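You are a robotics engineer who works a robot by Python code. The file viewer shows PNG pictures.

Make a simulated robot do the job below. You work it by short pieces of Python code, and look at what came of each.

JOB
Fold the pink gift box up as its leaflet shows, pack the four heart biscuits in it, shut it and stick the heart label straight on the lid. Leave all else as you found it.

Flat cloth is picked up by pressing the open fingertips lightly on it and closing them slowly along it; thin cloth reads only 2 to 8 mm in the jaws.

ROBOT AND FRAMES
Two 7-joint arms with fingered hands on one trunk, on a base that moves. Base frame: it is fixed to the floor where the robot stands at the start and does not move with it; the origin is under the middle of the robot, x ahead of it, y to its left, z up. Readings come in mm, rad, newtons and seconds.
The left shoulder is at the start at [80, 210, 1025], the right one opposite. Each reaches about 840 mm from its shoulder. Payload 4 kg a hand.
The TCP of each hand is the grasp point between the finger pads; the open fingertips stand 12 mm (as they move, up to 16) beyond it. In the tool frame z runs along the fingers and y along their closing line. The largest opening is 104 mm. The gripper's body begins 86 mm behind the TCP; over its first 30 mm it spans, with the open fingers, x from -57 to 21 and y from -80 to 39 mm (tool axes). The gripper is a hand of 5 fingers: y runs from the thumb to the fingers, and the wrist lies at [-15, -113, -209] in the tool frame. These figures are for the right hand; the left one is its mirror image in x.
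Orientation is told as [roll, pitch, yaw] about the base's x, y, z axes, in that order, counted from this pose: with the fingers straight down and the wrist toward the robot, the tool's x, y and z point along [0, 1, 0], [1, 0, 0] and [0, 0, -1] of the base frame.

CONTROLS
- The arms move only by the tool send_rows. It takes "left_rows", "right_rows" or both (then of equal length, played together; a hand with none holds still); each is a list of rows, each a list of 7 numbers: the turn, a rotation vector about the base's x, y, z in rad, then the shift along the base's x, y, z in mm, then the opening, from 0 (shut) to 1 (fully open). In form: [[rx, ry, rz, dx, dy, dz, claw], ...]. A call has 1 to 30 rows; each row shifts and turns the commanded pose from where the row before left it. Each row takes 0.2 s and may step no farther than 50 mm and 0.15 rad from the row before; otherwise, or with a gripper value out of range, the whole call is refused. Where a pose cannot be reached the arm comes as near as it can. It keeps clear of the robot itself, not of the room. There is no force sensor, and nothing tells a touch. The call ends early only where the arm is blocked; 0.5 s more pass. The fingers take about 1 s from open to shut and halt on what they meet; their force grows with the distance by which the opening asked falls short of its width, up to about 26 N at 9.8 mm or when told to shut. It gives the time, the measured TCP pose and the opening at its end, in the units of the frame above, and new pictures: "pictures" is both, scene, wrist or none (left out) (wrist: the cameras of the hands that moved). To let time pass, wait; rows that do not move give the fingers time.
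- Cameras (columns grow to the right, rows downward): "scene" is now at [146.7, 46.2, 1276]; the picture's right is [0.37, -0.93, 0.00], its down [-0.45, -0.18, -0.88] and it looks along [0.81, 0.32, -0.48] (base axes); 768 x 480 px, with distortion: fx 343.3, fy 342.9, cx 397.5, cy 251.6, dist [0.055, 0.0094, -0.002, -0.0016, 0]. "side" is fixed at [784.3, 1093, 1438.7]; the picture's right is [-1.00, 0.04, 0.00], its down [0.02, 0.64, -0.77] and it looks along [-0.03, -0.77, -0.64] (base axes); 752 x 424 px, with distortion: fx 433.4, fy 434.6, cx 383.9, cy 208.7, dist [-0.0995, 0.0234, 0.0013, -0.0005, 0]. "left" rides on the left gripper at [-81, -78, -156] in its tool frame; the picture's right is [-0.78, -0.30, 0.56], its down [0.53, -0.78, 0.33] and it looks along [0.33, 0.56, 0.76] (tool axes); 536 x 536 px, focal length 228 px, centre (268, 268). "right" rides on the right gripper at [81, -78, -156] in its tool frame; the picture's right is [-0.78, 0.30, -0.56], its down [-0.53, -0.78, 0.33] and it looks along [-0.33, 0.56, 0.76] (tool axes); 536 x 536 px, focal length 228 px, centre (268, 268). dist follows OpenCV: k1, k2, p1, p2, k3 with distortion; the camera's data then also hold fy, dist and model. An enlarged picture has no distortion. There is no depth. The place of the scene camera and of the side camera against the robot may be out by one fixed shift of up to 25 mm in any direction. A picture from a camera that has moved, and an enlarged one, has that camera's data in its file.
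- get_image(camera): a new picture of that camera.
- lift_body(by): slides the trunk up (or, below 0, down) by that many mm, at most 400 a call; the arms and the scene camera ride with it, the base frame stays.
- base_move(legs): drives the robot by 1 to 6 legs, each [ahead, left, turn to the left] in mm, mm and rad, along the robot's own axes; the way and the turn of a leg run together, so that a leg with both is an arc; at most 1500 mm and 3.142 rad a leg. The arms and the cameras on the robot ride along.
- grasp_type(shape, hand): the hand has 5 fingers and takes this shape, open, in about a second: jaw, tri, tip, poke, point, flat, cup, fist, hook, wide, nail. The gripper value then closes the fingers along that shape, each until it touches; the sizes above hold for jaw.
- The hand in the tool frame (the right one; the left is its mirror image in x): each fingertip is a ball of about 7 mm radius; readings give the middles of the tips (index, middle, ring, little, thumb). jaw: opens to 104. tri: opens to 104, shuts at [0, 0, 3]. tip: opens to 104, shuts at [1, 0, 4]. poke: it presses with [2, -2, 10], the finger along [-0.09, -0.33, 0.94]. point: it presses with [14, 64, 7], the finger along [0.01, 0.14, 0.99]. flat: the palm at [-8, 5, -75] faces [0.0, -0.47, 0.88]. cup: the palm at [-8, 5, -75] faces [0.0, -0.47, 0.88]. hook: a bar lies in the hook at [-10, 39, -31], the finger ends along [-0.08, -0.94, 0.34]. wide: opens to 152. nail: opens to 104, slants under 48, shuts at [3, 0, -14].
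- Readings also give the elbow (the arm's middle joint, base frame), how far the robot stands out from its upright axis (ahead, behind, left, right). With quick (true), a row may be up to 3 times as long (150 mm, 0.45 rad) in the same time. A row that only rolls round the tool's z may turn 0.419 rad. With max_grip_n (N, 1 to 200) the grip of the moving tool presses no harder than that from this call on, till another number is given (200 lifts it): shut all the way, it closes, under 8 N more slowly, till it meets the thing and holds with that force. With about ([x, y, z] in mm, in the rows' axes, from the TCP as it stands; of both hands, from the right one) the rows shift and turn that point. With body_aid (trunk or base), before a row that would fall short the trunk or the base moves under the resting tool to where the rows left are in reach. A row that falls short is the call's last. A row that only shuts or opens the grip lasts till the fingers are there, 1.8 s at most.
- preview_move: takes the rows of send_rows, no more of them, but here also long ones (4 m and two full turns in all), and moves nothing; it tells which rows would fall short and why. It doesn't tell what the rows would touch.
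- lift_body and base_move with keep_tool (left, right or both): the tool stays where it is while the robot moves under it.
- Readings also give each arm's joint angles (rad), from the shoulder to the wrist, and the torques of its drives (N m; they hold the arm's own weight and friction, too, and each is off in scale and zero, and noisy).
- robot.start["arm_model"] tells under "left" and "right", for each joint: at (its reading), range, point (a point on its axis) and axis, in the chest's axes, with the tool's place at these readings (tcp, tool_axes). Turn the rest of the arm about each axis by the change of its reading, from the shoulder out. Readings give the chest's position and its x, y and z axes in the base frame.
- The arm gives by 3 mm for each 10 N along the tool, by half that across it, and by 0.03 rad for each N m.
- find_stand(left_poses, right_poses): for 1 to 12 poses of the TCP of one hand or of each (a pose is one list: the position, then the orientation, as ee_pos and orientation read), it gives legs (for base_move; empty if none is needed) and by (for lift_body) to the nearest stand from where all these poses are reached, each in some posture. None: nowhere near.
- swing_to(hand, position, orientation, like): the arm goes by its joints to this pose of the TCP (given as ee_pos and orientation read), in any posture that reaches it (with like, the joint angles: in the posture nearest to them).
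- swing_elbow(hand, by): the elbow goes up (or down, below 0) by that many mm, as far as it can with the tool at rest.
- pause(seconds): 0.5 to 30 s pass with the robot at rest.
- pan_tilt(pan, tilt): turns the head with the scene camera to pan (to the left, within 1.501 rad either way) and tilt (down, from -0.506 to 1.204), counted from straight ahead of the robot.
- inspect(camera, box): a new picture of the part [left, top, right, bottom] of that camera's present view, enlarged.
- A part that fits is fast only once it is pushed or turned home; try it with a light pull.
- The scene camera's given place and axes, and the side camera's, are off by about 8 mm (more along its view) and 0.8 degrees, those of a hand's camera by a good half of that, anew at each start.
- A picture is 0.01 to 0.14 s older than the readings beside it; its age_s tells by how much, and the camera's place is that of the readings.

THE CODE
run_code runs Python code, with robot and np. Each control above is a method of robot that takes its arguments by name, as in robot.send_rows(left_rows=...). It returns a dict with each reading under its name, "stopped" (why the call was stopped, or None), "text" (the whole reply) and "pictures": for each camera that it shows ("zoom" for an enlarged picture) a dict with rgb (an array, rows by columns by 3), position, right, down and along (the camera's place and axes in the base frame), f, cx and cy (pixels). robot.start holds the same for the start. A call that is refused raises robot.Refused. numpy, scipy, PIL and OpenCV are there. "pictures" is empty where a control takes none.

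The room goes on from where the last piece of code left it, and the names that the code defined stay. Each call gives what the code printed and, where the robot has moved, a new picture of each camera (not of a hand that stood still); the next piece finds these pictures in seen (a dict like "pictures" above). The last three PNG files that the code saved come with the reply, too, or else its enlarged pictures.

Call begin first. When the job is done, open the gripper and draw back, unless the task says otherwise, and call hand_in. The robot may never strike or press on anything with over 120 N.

Request:
begin()

```text
The code runs in /workdir/runs/start0.
t: 0.0
left_ee_pos: [374.7, 322.3, 1055.0]
left_orientation: [-0.002, 0.002, 0.0]
left_finger_gap: 103.9
left_shape: jaw
left_fingertips: [[-5.4, 57.4, 2.4], [12.5, 58.6, 3.8], [27.8, 59.9, -0.4], [43.0, 56.4, -19.0], [0.5, -59.4, 1.8]]
left_joint angles: [1.262, 1.651, -0.529, 1.869, 1.578, -2.012, 0.571]
left_joint torques: [-0.65, 11.43, 1.76, -1.04, -0.26, 0.64, 0.07]
left_elbow: [160.2, 497.0, 1031.7]
right_ee_pos: [493.2, 29.2, 1029.2]
right_orientation: [-0.002, 0.001, 0.001]
right_finger_gap: 103.7
right_shape: jaw
right_fingertips: [[5.6, 57.8, 3.6], [-11.0, 58.9, 4.2], [-28.2, 59.2, -0.1], [-43.0, 56.4, -19.2], [-0.3, -58.9, 2.0]]
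right_joint angles: [0.023, 1.749, -0.958, 1.421, 0.956, -2.014, 1.107]
right_joint torques: [0.76, 15.87, 3.51, -0.4, -0.6, 0.38, 0.12]
right_elbow: [377.1, -232.3, 1067.8]
trunk travel left (down, up): [-400.0, 440.0]
robot x, y, heading: [-0.7, 1.2, 0.004]
stands out: [569.0, 270.0, 571.0, 300.0]
chest position: [2.6, 2.9, 1026.1]
chest axes: [[1.0, 0.0, -0.0025], [0.0, 1.0, -0.0012], [0.0025, 0.0012, 1.0]]
head pan, tilt: [0.374, 0.503]
at 0 s; pictures: scene, right, left, side
```

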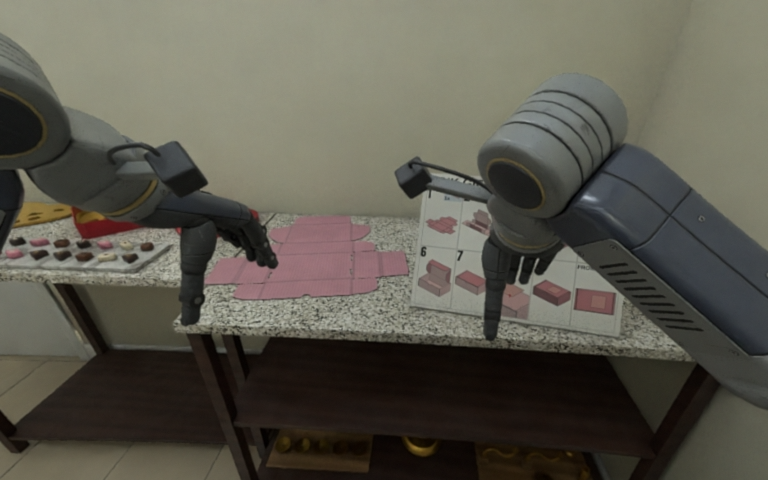

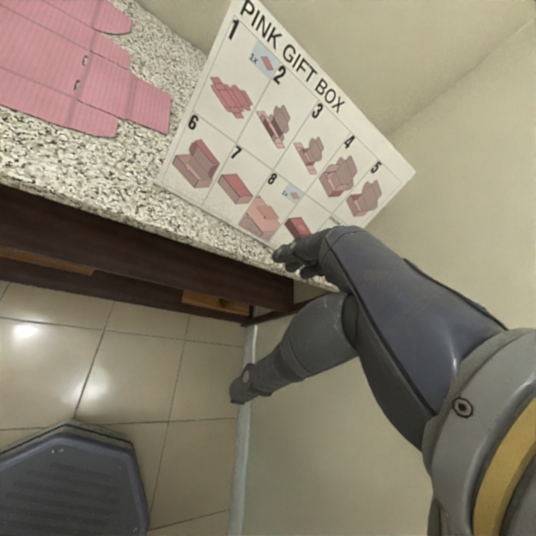

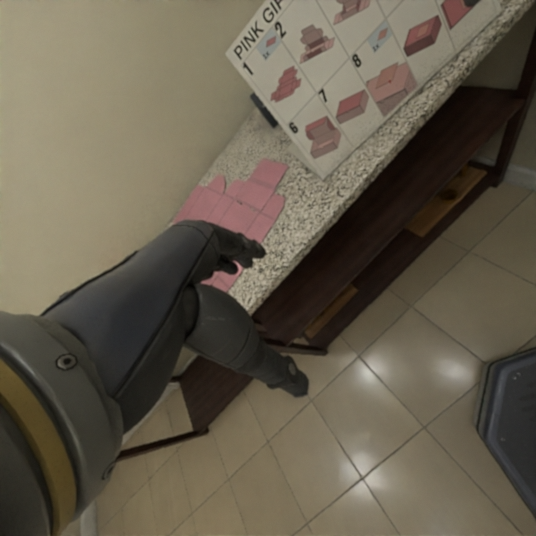

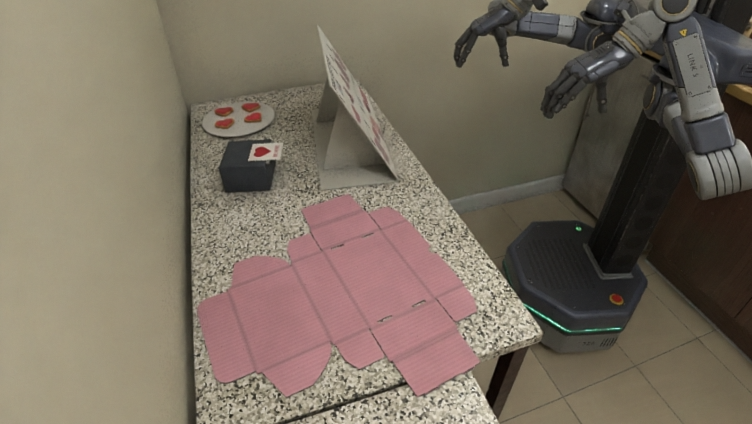

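```python
import time
print(robot.start.keys())
print(robot.start['arm_model'])
r=robot.inspect(camera='right', box=[150,0,420,270])
r=robot.inspect(camera='side', box=[180,170,500,424])
r=robot.inspect(camera='side', box=[180,80,340,210])
print(r['text'])
print({k:v for k,v in r['pictures']['zoom'].items() if k!='rgb'}, r['pictures']['zoom']['rgb'].shape)
```

```text
dict_keys(['stopped', 'text', 't', 'left_ee_pos', 'left_orientation', 'left_finger_gap', 'left_shape', 'left_fingertips', 'left_joint angles', 'left_joint torques', 'left_elbow', 'right_ee_pos', 'right_orientation', 'right_finger_gap', 'right_shape', 'right_fingertips', 'right_joint angles', 'right_joint torques', 'right_elbow', 'trunk travel left (down, up)', 'robot x, y, heading', 'stands out', 'chest position', 'chest axes', 'head pan, tilt', 'pictures', 'arm_model'])
{'left': {'at': [1.26117, 1.65021, -0.52814, 1.86907, 1.57708, -2.01236, 0.5702], 'range': [[-1.8675, 1.8675], [-1.15192, 2.16421], [-2.56563, 2.56563], [0.03491, 2.56563], [-2.86234, 2.86234], [-2.00713, 2.00713], [-3.00197, 3.00197]], 'point': [[77.3, 208.6, 70.5], [77.5, 208.7, 0.5], [104.8, 294.2, 7.9], [159.4, 497.9, 7.7], [184.3, 434.1, 77.9], [255.2, 334.3, 241.0], [297.5, 334.4, 185.3]], 'axis': [[-0.0025, -0.0012, 1.0], [0.9524, -0.3047, 0.002], [-0.3036, -0.9493, -0.0813], [0.8361, -0.2245, -0.5006], [-0.3476, 0.4892, -0.7999], [-0.4297, -0.8414, -0.3278], [-0.6049, -0.0013, 0.7963]], 'slides': [False, False, False, False, False, False, False], 'tcp': [369.5, 319.7, 32.2], 'tool_axes': [[-0.0001, 1.0, 0.0015], [1.0, 0.0001, 0.0038], [0.0038, 0.0015, -1.0]]}, 'right': {'at': [0.02269, 1.74934, -0.95801, 1.42087, 0.95557, -2.01376, 1.10619], 'range': [[-1.8675, 1.8675], [-1.15192, 2.16421], [-2.56563, 2.56563], [0.03491, 2.56563],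 [-2.86234, 2.86234], [-2.00713, 2.00713], [-3.00197, 3.00197]], 'point': [[77.3, -211.4, 70.0], [77.5, -211.3, 0.0], [166.0, -213.3, 16.2], [374.2, -234.4, 42.7], [360.5, -154.0, 97.2], [373.4, 10.6, 217.0], [415.7, 10.6, 161.3]], 'axis': [[0.0025, 0.0012, -1.0], [-0.0226, -0.9997, -0.0013], [0.9834, -0.0225, 0.18], [-0.1602, -0.5728, 0.8039], [0.0628, 0.8069, 0.5874], [0.712, -0.4486, 0.5401], [0.6049, 0.0014, -0.7963]], 'slides': [False, False, False, False, False, False, False], 'tcp': [487.6, 25.9, 8.3], 'tool_axes': [[-0.0003, 1.0, 0.0014], [1.0, 0.0003, 0.0039], [0.0039, 0.0014, -1.0]]}}
3.14 times; it has an f, cx and cy of its own
{'position': array([ 784.3, 1093. , 1438.7]), 'right': array([-0.9993,  0.0362,  0.    ]), 'down': array([ 0.0231,  0.638 , -0.7697]), 'along': array([-0.0279, -0.7692, -0.6384]), 'f': 1361.7, 'cx': 775.3, 'cy': 416.5, 'age_s': 0.08} (421, 752, 3)
at 0 s; pictures: 002_zoom.png, 003_zoom.png, 004_zoom.png
```

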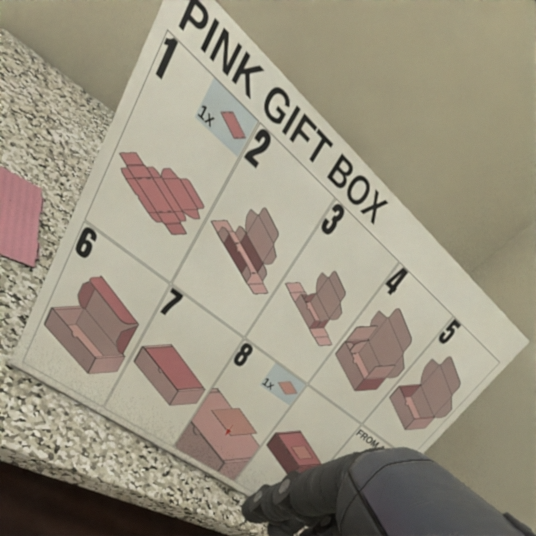

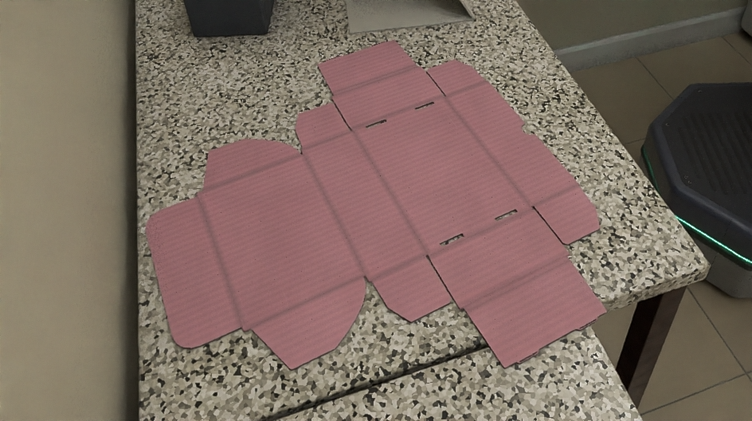

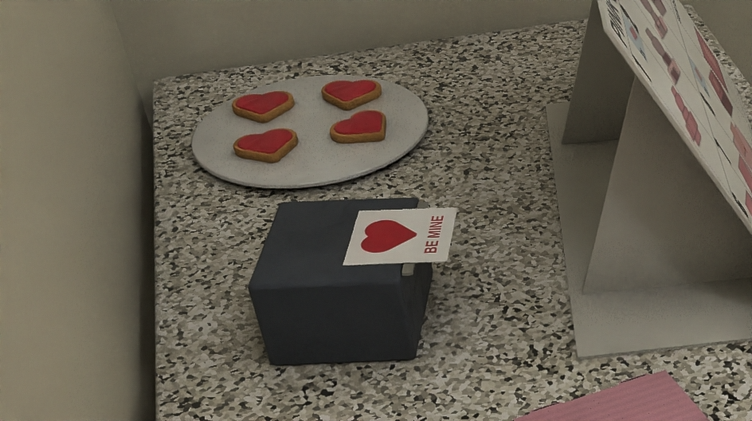

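```python
from PIL import Image
import cv2
def save(rgb,name): Image.fromarray(np.asarray(rgb).astype(np.uint8)).save(name)
def zoom(cam,box): return robot.inspect(camera=cam,box=box)['pictures']['zoom']
ims=[zoom('right',b)['rgb'] for b in ([195,45,285,135],[245,90,335,180],[300,140,390,230],[165,120,255,210],[215,165,305,255],[255,190,345,280])]
print([i.shape for i in ims])
save(np.hstack(ims[:3]),'a.png'); save(np.hstack(ims[3:]),'b.png')
```

```text
[(536, 536, 3), (536, 536, 3), (536, 536, 3), (536, 536, 3), (536, 536, 3), (536, 536, 3)]
at 0 s; pictures: a.png, b.png
```

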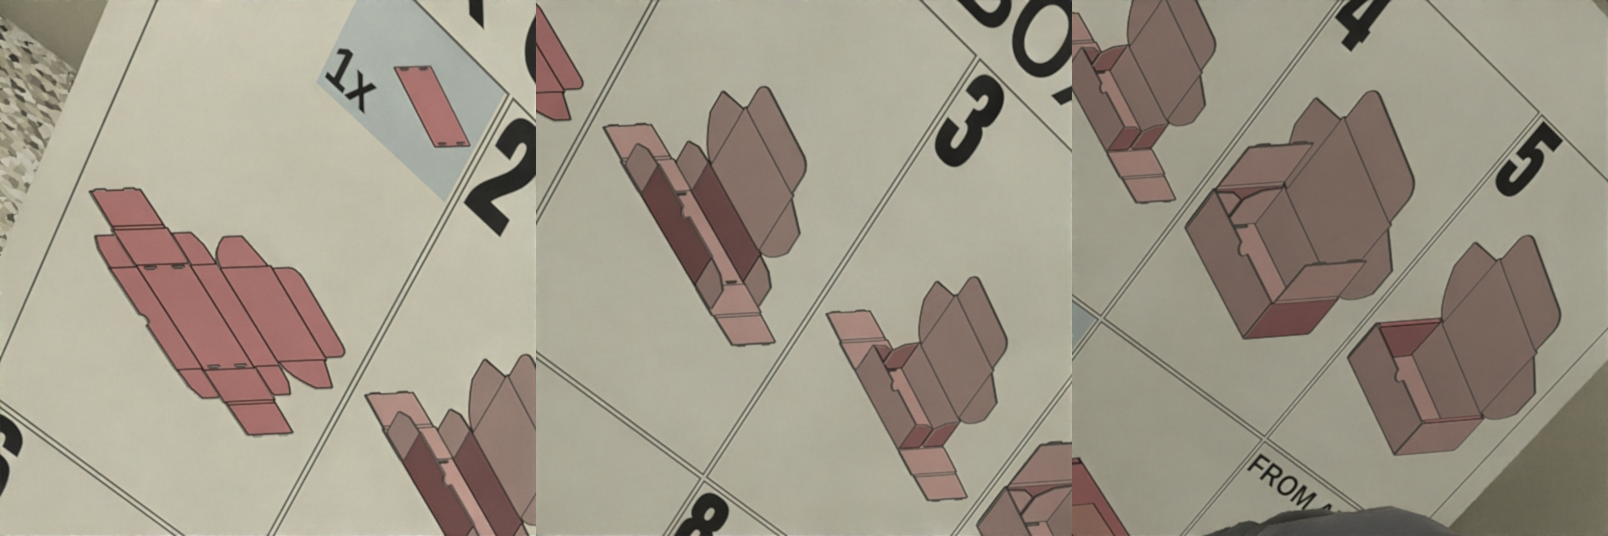

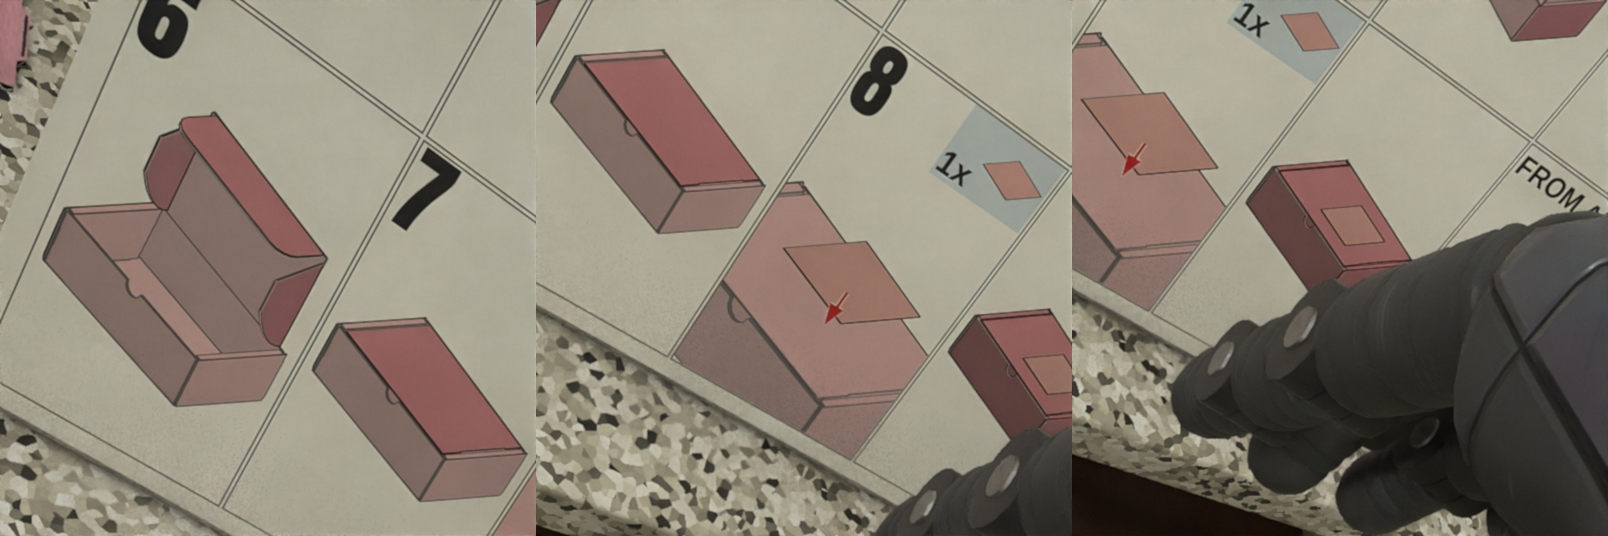

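```python
from scipy.spatial.transform import Rotation as Rot
R0=np.array([[0,1,0],[1,0,0],[0,0,-1]],float).T
def o2R(o): return Rot.from_euler('xyz',o).as_matrix()@R0
def R2o(R): return Rot.from_matrix(R@R0.T).as_euler('xyz')
for k,p in robot.start['pictures'].items(): print(k,{a:b for a,b in p.items() if a!='rgb'})
r=robot.pan_tilt(pan=-0.6,tilt=0.5); save(r['pictures']['scene']['rgb'],'a.png')
r=robot.pan_tilt(pan=1.0,tilt=0.5); save(r['pictures']['scene']['rgb'],'b.png')
r=robot.pan_tilt(pan=0.3,tilt=0.6); print(r['text'])
print({a:b for a,b in r['pictures']['scene'].items() if a!='rgb'})
```

```text
scene {'position': array([ 146.7,   46.2, 1276. ]), 'right': array([ 3.655e-01, -9.308e-01,  3.000e-04]), 'down': array([-0.4502, -0.177 , -0.8752]), 'along': array([ 0.8147,  0.3197, -0.4838]), 'f': 343.3, 'cx': 397.5, 'cy': 251.6, 'fy': 342.9, 'dist': array([ 0.055 ,  0.0094, -0.002 , -0.0016,  0.    ]), 'model': 'radial', 'age_s': 0.038}
right {'position': array([ 415.5,  110.6, 1186.5]), 'right': array([ 0.2968, -0.7758,  0.5568]), 'down': array([-0.7774, -0.5349, -0.3309]), 'along': array([ 0.5545, -0.3347, -0.7619]), 'f': 227.5, 'cx': 268.0, 'cy': 268.0, 'age_s': 0.031}
left {'position': array([ 296.4,  240.5, 1211.4]), 'right': array([-0.2969, -0.7775, -0.5544]), 'down': array([-0.7781,  0.5335, -0.3317]), 'along': array([ 0.5536,  0.3328, -0.7634]), 'f': 227.5, 'cx': 268.0, 'cy': 268.0, 'age_s': 0.031}
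side {'position': array([ 784.3, 1093. , 1438.7]), 'right': array([-0.9993,  0.0362,  0.    ]), 'down': array([ 0.0231,  0.638 , -0.7697]), 'along': array([-0.0279, -0.7692, -0.6384]), 'f': 433.4, 'cx': 383.9, 'cy': 208.7, 'fy': 434.6, 'dist': array([-0.0995,  0.0234,  0.0013, -0.0005,  0.    ]), 'model': 'radial', 'age_s': 0.08}
t: 5.2
left_ee_pos: [374.4, 322.1, 1055.4]
left_orientation: [-0.002, 0.002, 0.0]
left_finger_gap: 103.9
left_shape: jaw
left_fingertips: [[-5.4, 57.4, 2.4], [12.5, 58.6, 3.8], [27.8, 59.9, -0.4], [43.0, 56.4, -19.0], [0.5, -59.4, 1.8]]
left_joint angles: [1.26, 1.651, -0.527, 1.868, 1.58, -2.014, 0.571]
left_joint torques: [-0.72, 11.46, 1.79, -1.11, -0.26, 0.65, 0.07]
left_elbow: [160.2, 497.0, 1031.7]
right_ee_pos: [493.2, 29.3, 1029.4]
right_orientation: [-0.002, 0.001, 0.001]
right_finger_gap: 103.7
right_shape: jaw
right_fingertips: [[5.6, 57.8, 3.6], [-11.0, 58.9, 4.2], [-28.2, 59.2, -0.1], [-43.0, 56.4, -19.2], [-0.3, -58.9, 2.0]]
right_joint angles: [0.021, 1.751, -0.958, 1.419, 0.956, -2.014, 1.105]
right_joint torques: [0.7, 15.92, 3.45, -0.13, -0.64, 0.42, 0.09]
right_elbow: [377.1, -232.3, 1067.8]
trunk travel left (down, up): [-400.0, 440.0]
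robot x, y, heading: [-0.7, 1.2, 0.004]
stands out: [569.0, 270.0, 571.0, 299.0]
chest position: [2.6, 2.9, 1026.1]
chest axes: [[1.0, 0.0, -0.0024], [0.0, 1.0, -0.0012], [0.0024, 0.0012, 1.0]]
head pan, tilt: [0.302, 0.602]
{'position': array([ 145.4,   36.5, 1264.2]), 'right': array([ 2.969e-01, -9.549e-01,  5.000e-04]), 'down': array([-0.5422, -0.169 , -0.8231]), 'along': array([ 0.786 ,  0.2441, -0.568 ]), 'f': 343.3, 'cx': 397.5, 'cy': 251.6, 'fy': 342.9, 'dist': array([ 0.055 ,  0.0094, -0.002 , -0.0016,  0.    ]), 'model': 'radial', 'age_s': 0.026}
at 5 s; pictures: scene, side, a.png, b.png
```

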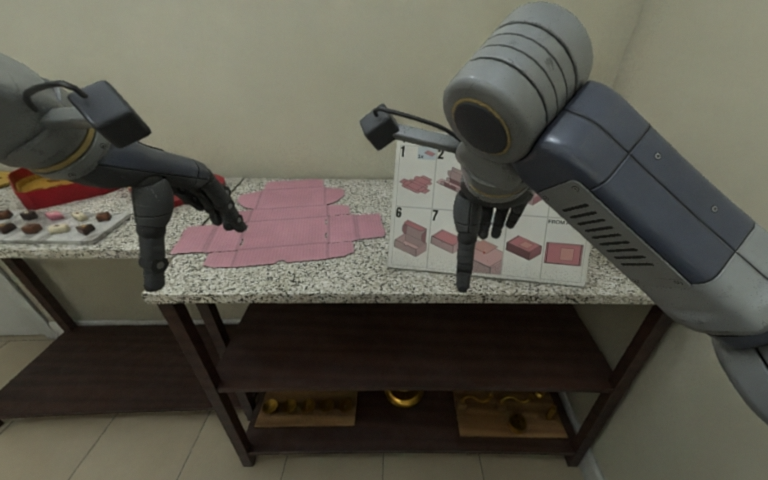

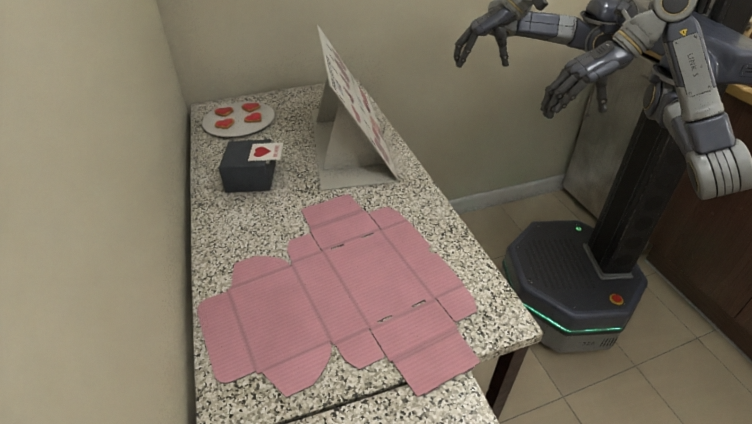

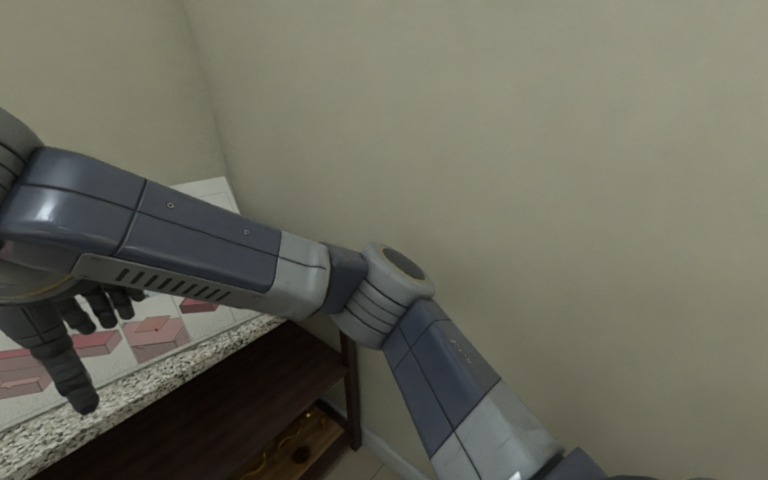

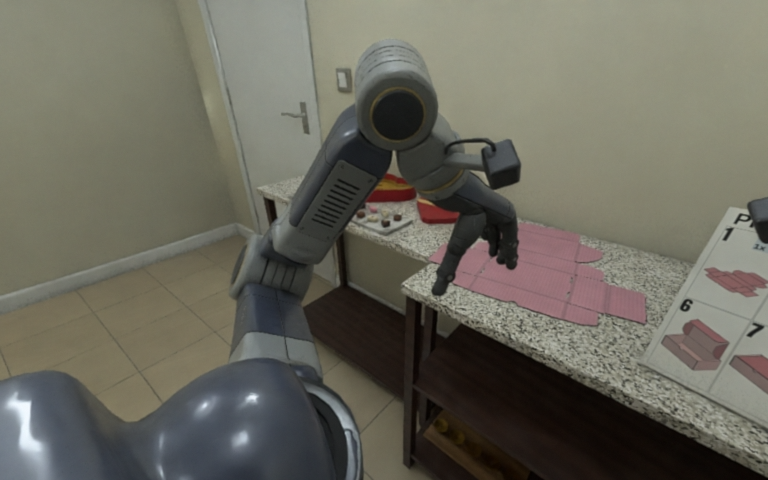

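```python
def Kd(p):
    K=np.array([[p['f'],0,p['cx']],[0,p.get('fy',p['f']),p['cy']],[0,0,1.]]); d=np.array(p.get('dist',np.zeros(5)),float); return K,d
def Rc(p): return np.array([p['right'],p['down'],p['along']],float)
def ray(p,uv):
    K,d=Kd(p); n=cv2.undistortPoints(np.array([[uv]],float),K,d)[0,0]
    v=Rc(p).T@np.array([n[0],n[1],1.]); return np.array(p['position'],float),v/np.linalg.norm(v)
def proj(p,X):
    X=np.atleast_2d(np.array(X,float)); K,d=Kd(p); Xc=(X-p['position'])@Rc(p).T
    return cv2.projectPoints(Xc,np.zeros(3),np.zeros(3),K,d)[0][:,0]
def onz(p,uv,z):
    o,v=ray(p,uv); return o+v*(z-o[2])/v[2]
def tri(*obs):
    A=np.zeros((3,3));b=np.zeros(3);rs=[ray(p,uv) for p,uv in obs]
    for o,v in rs: M=np.eye(3)-np.outer(v,v);A+=M;b+=M@o
    X=np.linalg.solve(A,b); return X,[round(float(np.linalg.norm(np.cross(X-o,v))),1) for o,v in rs]
np.set_printoptions(precision=1,suppress=True,linewidth=150)
zs=zoom('scene',[140,150,420,325]); zd=zoom('side',[180,170,560,424])
save(zs['rgb'],'a.png'); save(zd['rgb'],'b.png')
print(zs['rgb'].shape,zd['rgb'].shape)
```

```text
(480, 768, 3) (421, 752, 3)
at 5 s; pictures: a.png, b.png
```

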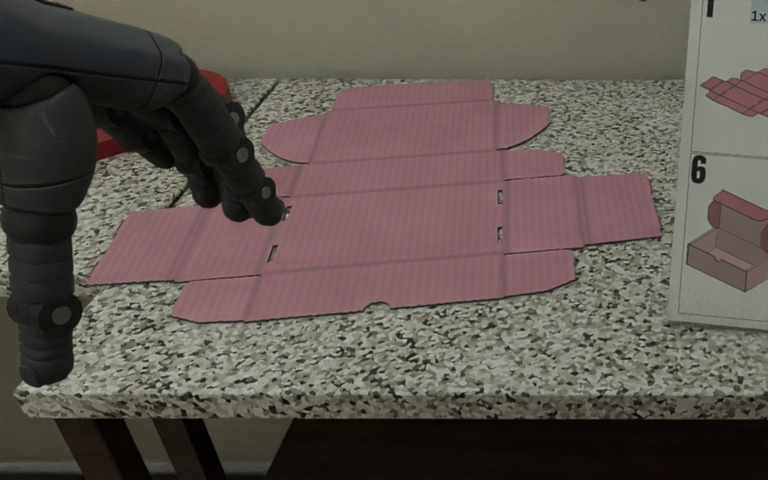

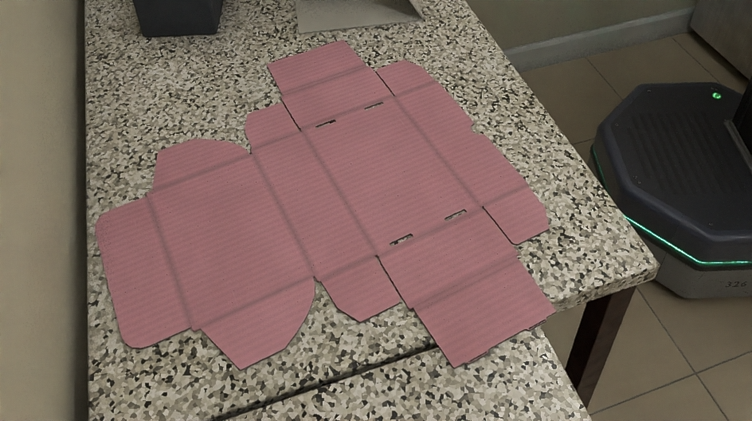

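```python
pairs={'slotRfront':((500,234),(374,106)),'slotRback':((500,196),(326,123)),'slotLfront':((272,253),(456,215)),
'Rtipfront':((660,236),(345,41)),'Rtipback':((647,173),(268,64)),'Ltipfront':((89,284),(556,312)),'Ltipback':((130,212),(453,367)),
'notch':((376,302),(471,128)),'tablecorner':((14,393),(657,268)),'leafcorner':((668,321),(422,17))}
for k,(a,b) in pairs.items(): print(k,*tri((zs,a),(zd,b)))
```

```text
slotRfront [792.8 423.  808.3] [1.5, 1.5]
slotRback [854.7 454.2 809.3] [1.8, 1.8]
slotLfront [703.  602.6 806.8] [0.7, 0.7]
Rtipfront [834.2 282.5 808.5] [2.4, 2.4]
Rtipback [942.1 333.6 809.8] [2.4, 2.4]
Ltipfront [616.7 723.3 804.7] [3.1, 3.1]
Ltipback [723.5 777.9 806.5] [0.9, 0.9]
notch [667.9 470.5 809.1] [2.9, 2.9]
tablecorner [495.8 673.2 798.5] [2.4, 2.4]
leafcorner [715.2 232.9 811.2] [4.8, 4.8]
at 5 s; pictures: none, as the robot has not moved
```

```python
S=robot.get_image(camera='side')['pictures']['side']
for k,uv in {'tabFL':(542,333),'tabfront2':(449,205),'tabfront3':(400,135),'tabBR':(191,106),'tabback2':(195,420),'seam1':(290,420),'seam2':(405,385),'tab2front':(497,420),'tab2corner':(473,373),'tabright':(322,85),
 'plate':(238,119),'dispFL':(273,190),'dispBL':(224,192),'leafFL':(399,181),'leafBL':(321,189),'leafBR':(316,122)}.items(): print(k,onz(S,uv,803))
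print('floor wall', onz(S,(450,212),0), onz(S,(560,190),0))
print('cabinet', onz(S,(645,257),0), onz(S,(750,360),0), onz(S,(565,190),0))
print('table leg', onz(S,(495,420),0))
```

```text
tabFL [494.4 673.4 803. ]
tabfront2 [604.6 319.  803. ]
tabfront3 [697.7  -5.1 803. ]
tabBR [1379.2 -231.2  803. ]
tabback2 [1054.6  806.4  803. ]
seam1 [912.3 807.6 803. ]
seam2 [739.1 757.2 803. ]
tab2front [607.3 819.4 803. ]
tab2corner [629.  741.7 803. ]
tabright [ 951.5 -368.   803. ]
plate [1196.1 -127.4  803. ]
dispFL [1024.3  245.9  803. ]
dispBL [1144.6  248.9  803. ]
leafFL [715.  220.7 803. ]
leafBL [906.9 246.5 803. ]
leafBR [948.6 -93.8 803. ]
floor wall [ 381.2 -601.6    0. ] [-267.8 -768.8    0. ]
cabinet [-503.3 -239.8    0. ] [-662.3  321.7    0. ] [-296.8 -767.9    0. ]
table leg [390.4 473.4   0. ]
at 5 s; pictures: none, as the robot has not moved
```

```python
r=robot.lift_body(by=250); print(r['stopped'],r['left_ee_pos'],r['right_ee_pos'])
r=robot.base_move(legs=[[0,0,0.287],[0,280,0],[270,0,0]]); print(r['text'])
r=robot.pan_tilt(pan=0.0,tilt=0.85)
```

```text
None [374.8, 322.1, 1303.9] [492.7, 28.5, 1279.9]
t: 14.5
left_ee_pos: [440.5, 765.7, 1304.0]
left_orientation: [-0.002, 0.002, 0.287]
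left_finger_gap: 103.9
left_shape: jaw
left_fingertips: [[-5.4, 57.4, 2.4], [12.5, 58.6, 3.8], [27.8, 59.9, -0.4], [43.0, 56.4, -19.0], [0.5, -59.4, 1.8]]
left_joint angles: [1.26, 1.658, -0.525, 1.861, 1.583, -2.014, 0.571]
left_joint torques: [-0.12, 11.48, 1.93, -0.89, -0.19, 0.58, 0.13]
left_elbow: [187.4, 871.7, 1280.9]
right_ee_pos: [637.0, 516.5, 1279.8]
right_orientation: [0.0, 0.003, 0.289]
right_finger_gap: 103.7
right_shape: jaw
right_fingertips: [[5.6, 57.8, 3.6], [-11.0, 58.9, 4.2], [-28.2, 59.2, -0.1], [-43.0, 56.4, -19.2], [-0.3, -58.9, 2.0]]
right_joint angles: [0.021, 1.756, -0.955, 1.415, 0.958, -2.018, 1.103]
right_joint torques: [0.22, 16.44, 3.86, -0.38, -0.57, 0.29, 0.23]
right_elbow: [597.0, 232.2, 1315.8]
trunk travel left (down, up): [-647.0, 193.0]
robot x, y, heading: [171.8, 348.2, 0.293]
stands out: [569.0, 270.0, 571.0, 299.0]
chest position: [176.1, 352.3, 1272.2]
chest axes: [[0.9586, 0.2847, -0.0028], [-0.2847, 0.9586, -0.0012], [0.0023, 0.0019, 1.0]]
head pan, tilt: [0.302, 0.602]
at 16 s; pictures: scene, right, left, side
```

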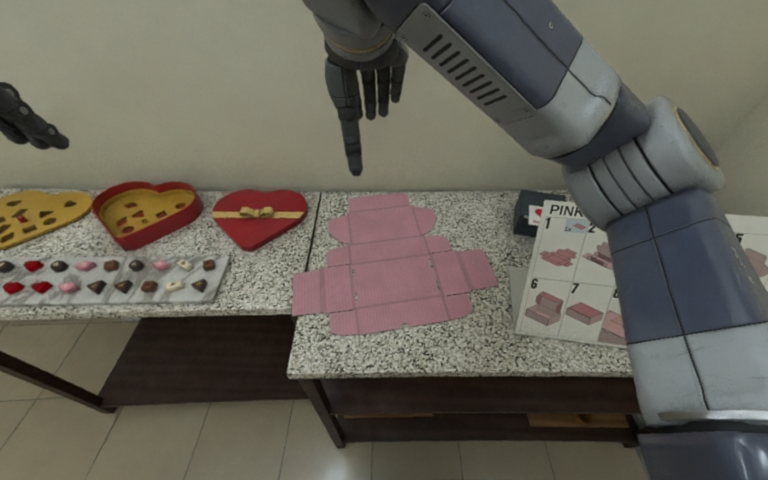

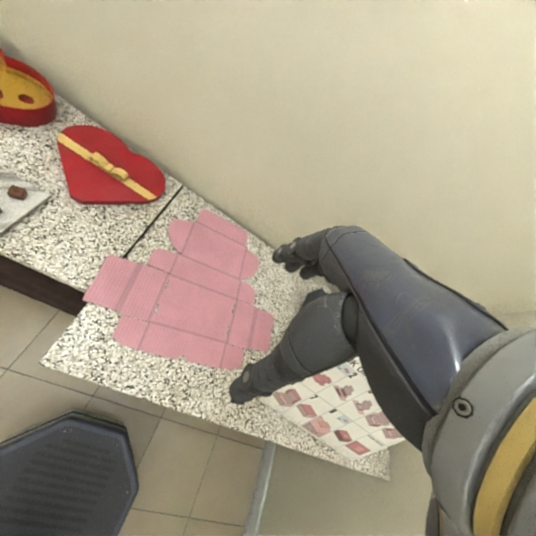

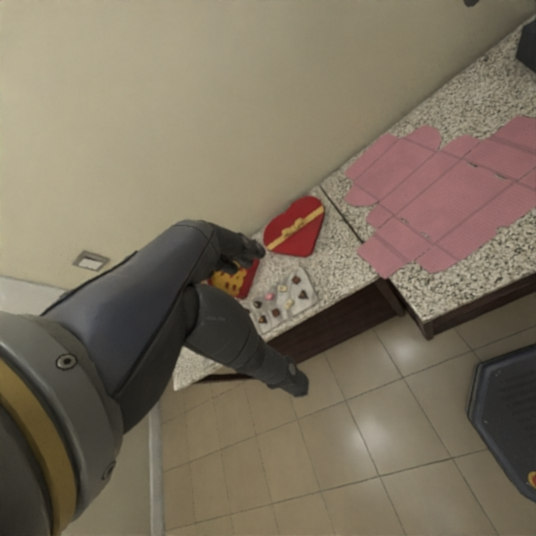

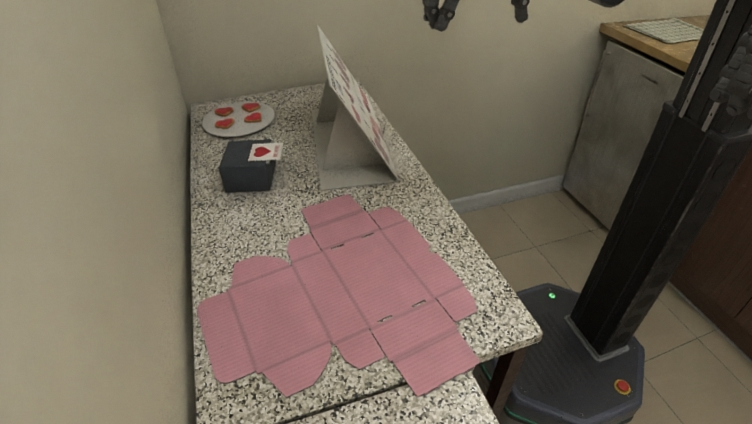

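```python
TH=0.291; RT=Rot.from_euler('z',TH).as_matrix(); OT=np.array([494.,673.,803.])
def W(p): return OT+RT@np.array(p,float)      # table -> base
def T(P): return RT.T@(np.array(P,float)-OT)  # base -> table
def rv(v): return Rot.from_rotvec(v).as_matrix()
def Rx(d): return rv([np.radians(d),0,0])
def Ry(d): return rv([0,np.radians(d),0])
def Rz(d): return rv([0,0,np.radians(d)])
last=r
cmd={}
def meas(h,r=None):
    r=r or last
    return T(r[h+'_ee_pos']), RT.T@o2R(r[h+'_orientation'])
def sync(h,op=None):
    p,R=meas(h); cmd[h]=[p,R,cmd[h][2] if op is None else op]
sync('left',1.);sync('right',1.)
def mkrows(h,wps,ns):
    p,R,o=cmd[h]; rows=[]
    for w,n in zip(wps,ns):
        p2,R2,o2=w
        dv=RT@Rot.from_matrix(R2@R.T).as_rotvec()/n; dp=RT@(p2-p)/n
        for i in range(n): rows.append([*dv,*dp,float(o+(o2-o)*(i+1)/n)])
        p,R,o=p2,R2,o2
    return rows
def fill(h,wps):
    p,R,o=cmd[h]; out=[]
    for w in wps:
        w=list(w)+[None]*(3-len(w))
        p=p if w[0] is None else np.array(w[0],float); R=R if w[1] is None else w[1]; o=o if w[2] is None else w[2]
        out.append((p,R,o))
    return out
def nsteps(h,wps,v,w):
    p,R,o=cmd[h]; ns=[]
    for p2,R2,o2 in wps:
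        ns.append(max(1,int(np.ceil(np.linalg.norm(p2-p)/v-1e-6)),int(np.ceil(Rot.from_matrix(R2@R.T).magnitude()/w-1e-6)))); p,R,o=p2,R2,o2
    return ns
def plan(left,right,v,w):
    H={h:fill(h,x) for h,x in (('left',left),('right',right)) if x is not None}
    ns=np.max([nsteps(h,x,v,w) for h,x in H.items()],axis=0)
    return H,{h:mkrows(h,x,ns) for h,x in H.items()}
def stat(hs=('left','right')):
    for h in hs:
        p,R=meas(h); print(h,'pos',p,'err',p-cmd[h][0],'rot err',np.degrees(Rot.from_matrix(R@cmd[h][1].T).as_rotvec()),'gap',last[h+'_finger_gap'],'q',np.round(last[h+'_joint angles'],2).tolist(),'elb',T(last[h+'_elbow']))
def go(left=None,right=None,v=40,w=0.14,quiet=False,**kw):
    global last
    H,rows=plan(left,right,v,w); N=len(next(iter(rows.values())))
    for i in range(0,N,30):
        last=robot.send_rows(**{h+'_rows':x[i:i+30] for h,x in rows.items()},**kw)
        bad=last['stopped'] or 'short' in last['text']
        if bad:
            print('STOP',last['stopped'],[l for l in last['text'].split('\n') if 'short' in l])
            for h in H: sync(h,rows[h][min(i+29,N-1)][6])
            stat(H); raise RuntimeError('stopped')
    for h in H: cmd[h]=list(H[h][-1])
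    if not quiet: stat(H)
def pre(left=None,right=None):
    H,rows=plan(left,right,4000,6)
    r=robot.preview_move(**{h+'_rows':x for h,x in rows.items()}); print(r['text'])
print(cmd)
CAM={'right':(np.array([81,-78,-156.]),np.array([[-0.78,0.30,-0.56],[-0.53,-0.78,0.33],[-0.33,0.56,0.76]])),'left':(np.array([-81,-78,-156.]),np.array([[-0.78,-0.30,0.56],[0.53,-0.78,0.33],[0.33,0.56,0.76]]))}
pre(right=[([-50,-600,450],Ry(-10)@R0)])
```

```text
{'left': [array([-24.9, 104.4, 501.1]), array([[ 0.,  1., -0.],
       [ 1., -0., -0.],
       [-0., -0., -1.]]), 1.0], 'right': [array([  91.9, -190.7,  477. ]), array([[ 0.,  1., -0.],
       [ 1., -0., -0.],
       [-0., -0., -1.]]), 1.0]}
every row is in reach
right fingertips at the last pose, as now bent (base frame): [[671.0, 104.0, 1261.0], [677.0, 88.0, 1260.0], [681.0, 72.0, 1264.0], [680.0, 56.0, 1282.0], [562.0, 66.0, 1242.0]]
at 16 s; pictures: scene, side
```

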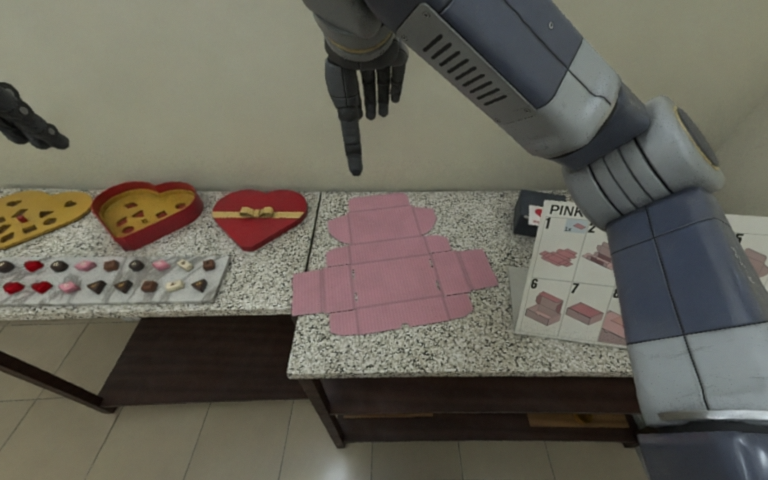

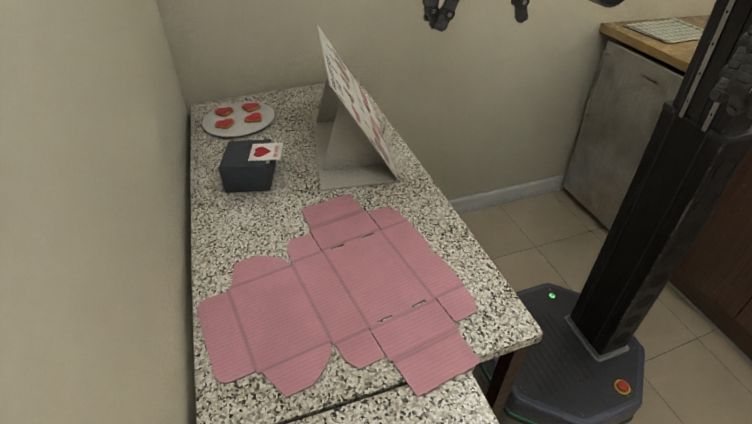

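```python
go(right=[([-50,-640,450],R0),([-80,-700,300],R0)])
r=robot.get_image(camera='right');pr=r['pictures']['right']
```

```text
right pos [ -83.2 -701.8  302.2] err [-3.2 -1.8  2.2] rot err [-0.1  0.  -0.1] gap 103.6 q [1.82, 1.0, -0.84, 1.9, 1.29, -1.74, -0.26] elb [-396.2 -663.3  293.3]
at 20 s; pictures: scene, right, side
```

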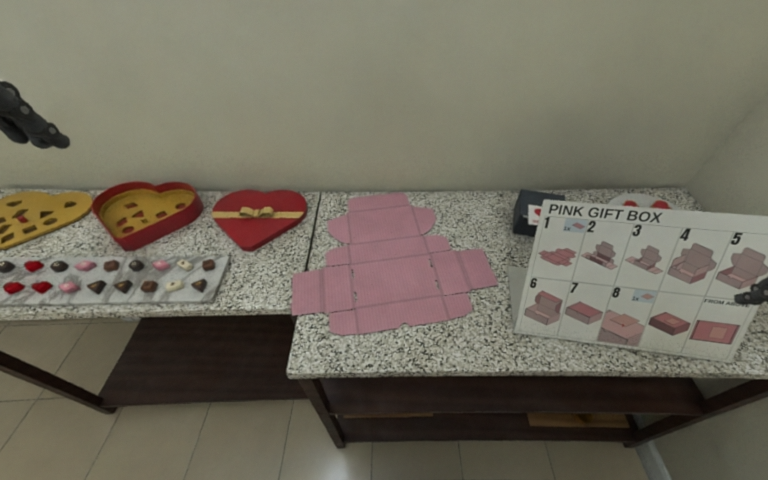

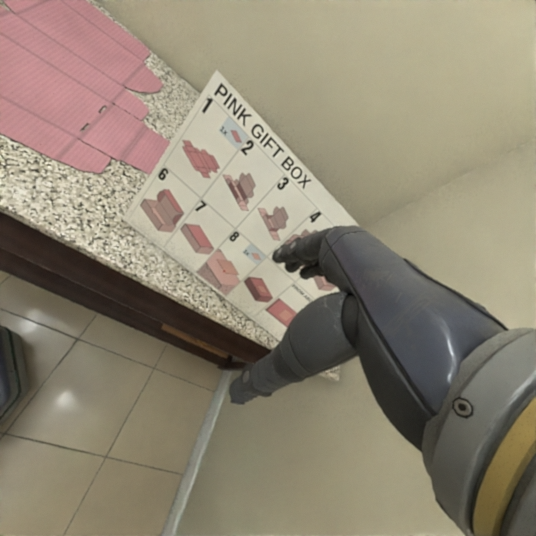

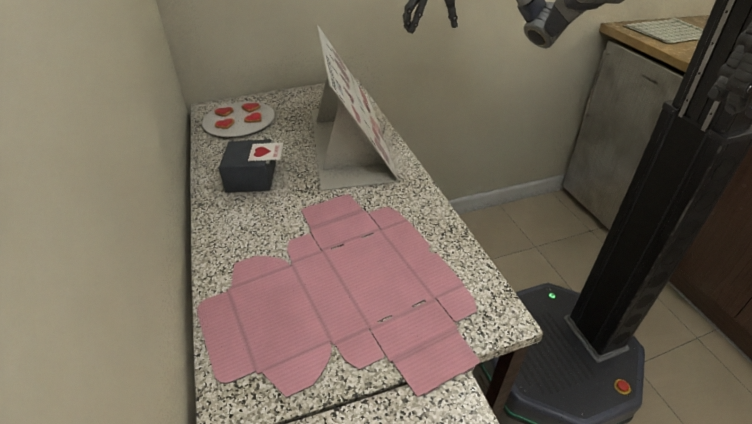

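```python
r=robot.pan_tilt(pan=-0.62,tilt=0.72); last=r
p=r['pictures']['scene']
z=zoom('scene',[290,150,530,360]); save(z['rgb'],'a.png')
```

```text
at 22 s; pictures: scene, side, a.png
```

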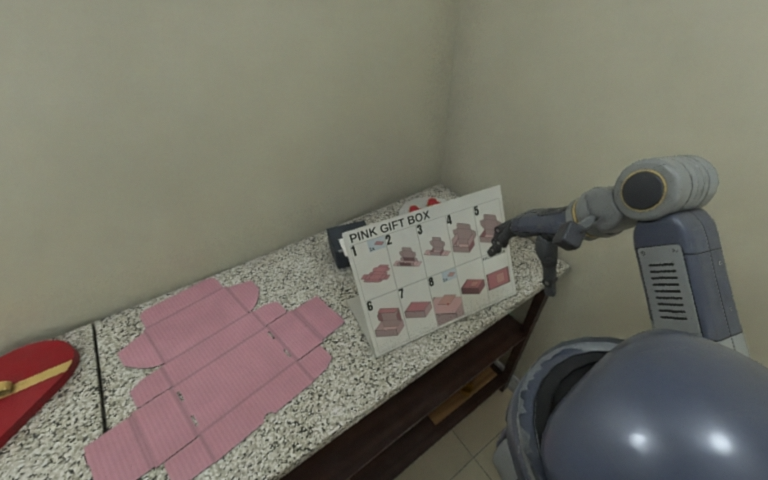

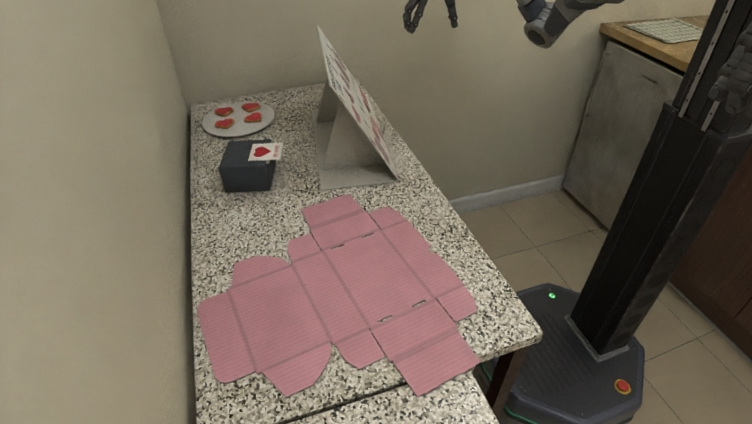

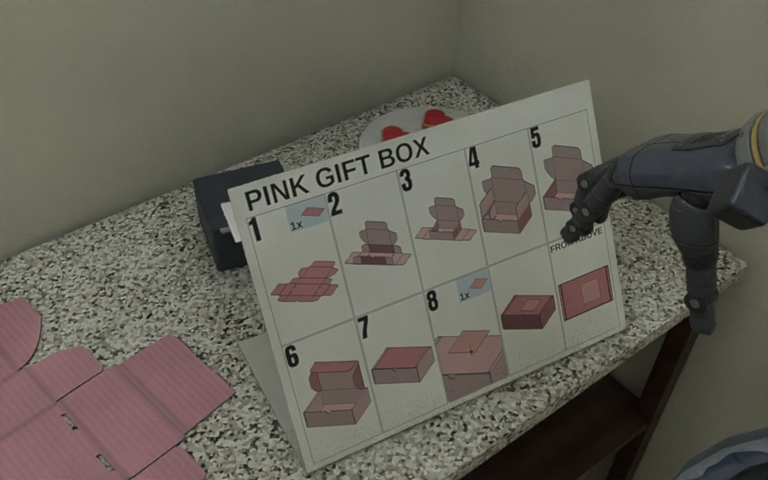

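```python
go(right=[([-120,-720,330],R0)])
def rect(p,o,a,b,wa,hb,s):
    # plane origin o (base), axes a (cols), b (rows); size wa,hb mm; s px/mm
    ii,jj=np.meshgrid(np.arange(int(wa*s))/s,np.arange(int(hb*s))/s)
    X=o+ii[...,None]*a+jj[...,None]*b
    K,d=Kd(p); Xc=(X-p['position'])@Rc(p).T; x=Xc[...,0]/Xc[...,2]; y=Xc[...,1]/Xc[...,2]; r2=x*x+y*y
    k=1+d[0]*r2+d[1]*r2*r2
    xd=x*k+2*d[2]*x*y+d[3]*(r2+2*x*x); yd=y*k+d[2]*(r2+2*y*y)+2*d[3]*x*y
    mx=(K[0,0]*xd+K[0,2]).astype(np.float32); my=(K[1,1]*yd+K[1,2]).astype(np.float32); mx[Xc[...,2]<=1]=-9
    return cv2.remap(np.ascontiguousarray(p['rgb']),mx,my,cv2.INTER_CUBIC)
z1=zoom('scene',[340,215,468,295]); z2=zoom('scene',[410,190,538,270]); z3=zoom('scene',[350,275,478,355]); z4=zoom('scene',[410,250,538,330])
save(np.vstack([np.hstack([z1['rgb'],z2['rgb']]),np.hstack([z3['rgb'],z4['rgb']])]),'a.png')
```

```text
right pos [-123.2 -722.4  331.6] err [-3.2 -2.4  1.6] rot err [-0.  -0.1 -0.1] gap 103.6 q [1.86, 1.04, -0.7, 1.86, 1.38, -1.86, -0.32] elb [-403.9 -662.6  304.3]
at 22 s; pictures: scene, right, side, a.png
```

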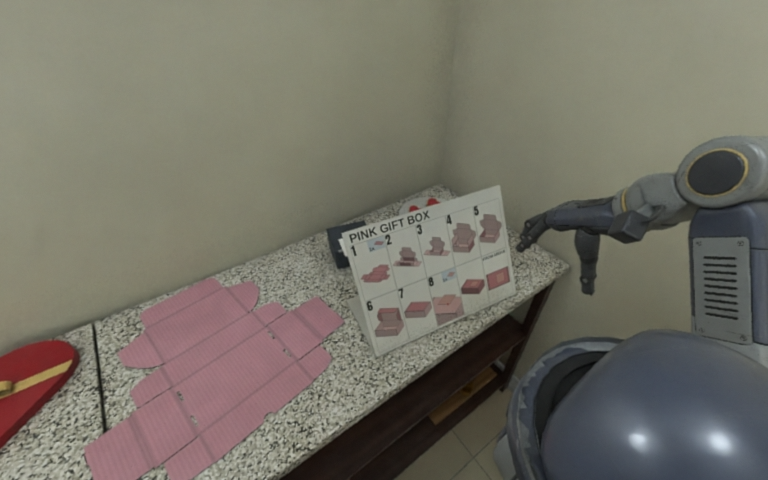

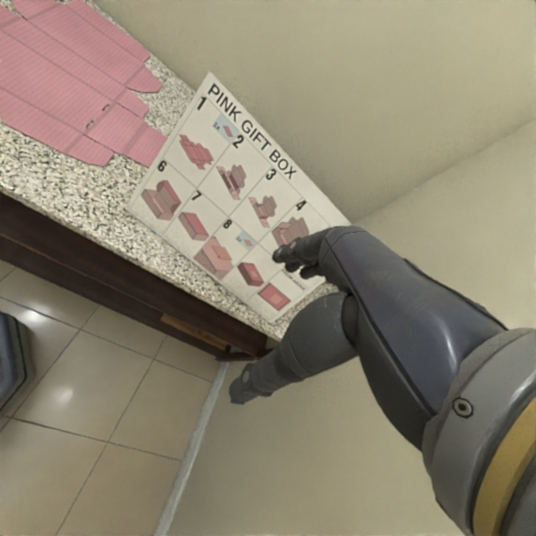

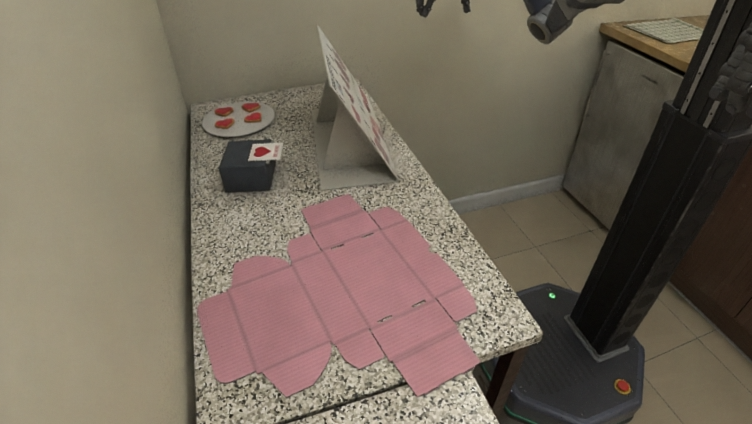

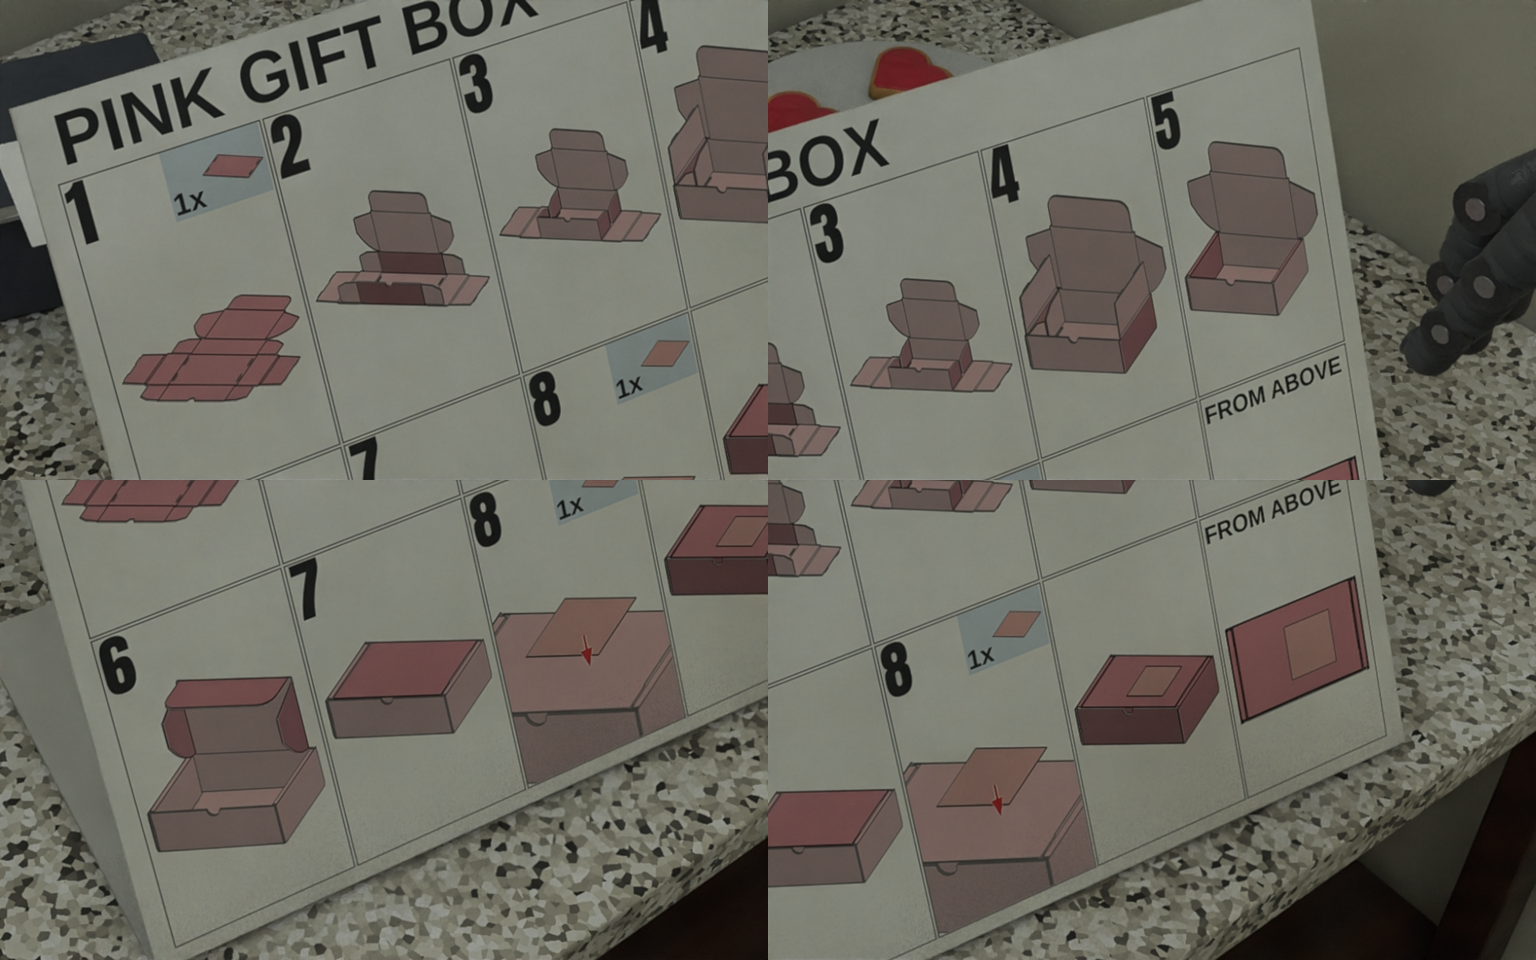

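```python
z=zoom('scene',[474,262,522,292]); save(z['rgb'],'a.png')
views=[]
def snap(h,tag=None):
    r=robot.get_image(camera=h); p=r['pictures'][h]; p['cam']=h
    if h in CAM: p['tool']=(np.array(last[h+'_ee_pos']),o2R(last[h+'_orientation']))
    p['chest']=(np.array(last['chest position']),np.array(last['chest axes'])); p['pt']=last['head pan, tilt']
    return p
last=robot.pan_tilt(pan=0,tilt=0.95)
go(right=[([-50,-500,400],R0),([150,-330,260],R0),([170,-330,150],R0)])
views.append(snap('right'))
```

```text
right pos [ 168.8 -333.5  153.4] err [-1.2 -3.5  3.4] rot err [-0.1  0.  -0.1] gap 103.6 q [0.61, 1.25, -1.64, 1.57, 0.68, -1.17, 1.12] elb [ -97.2 -606.8  376.6]
at 28 s; pictures: scene, right, side, a.png
```

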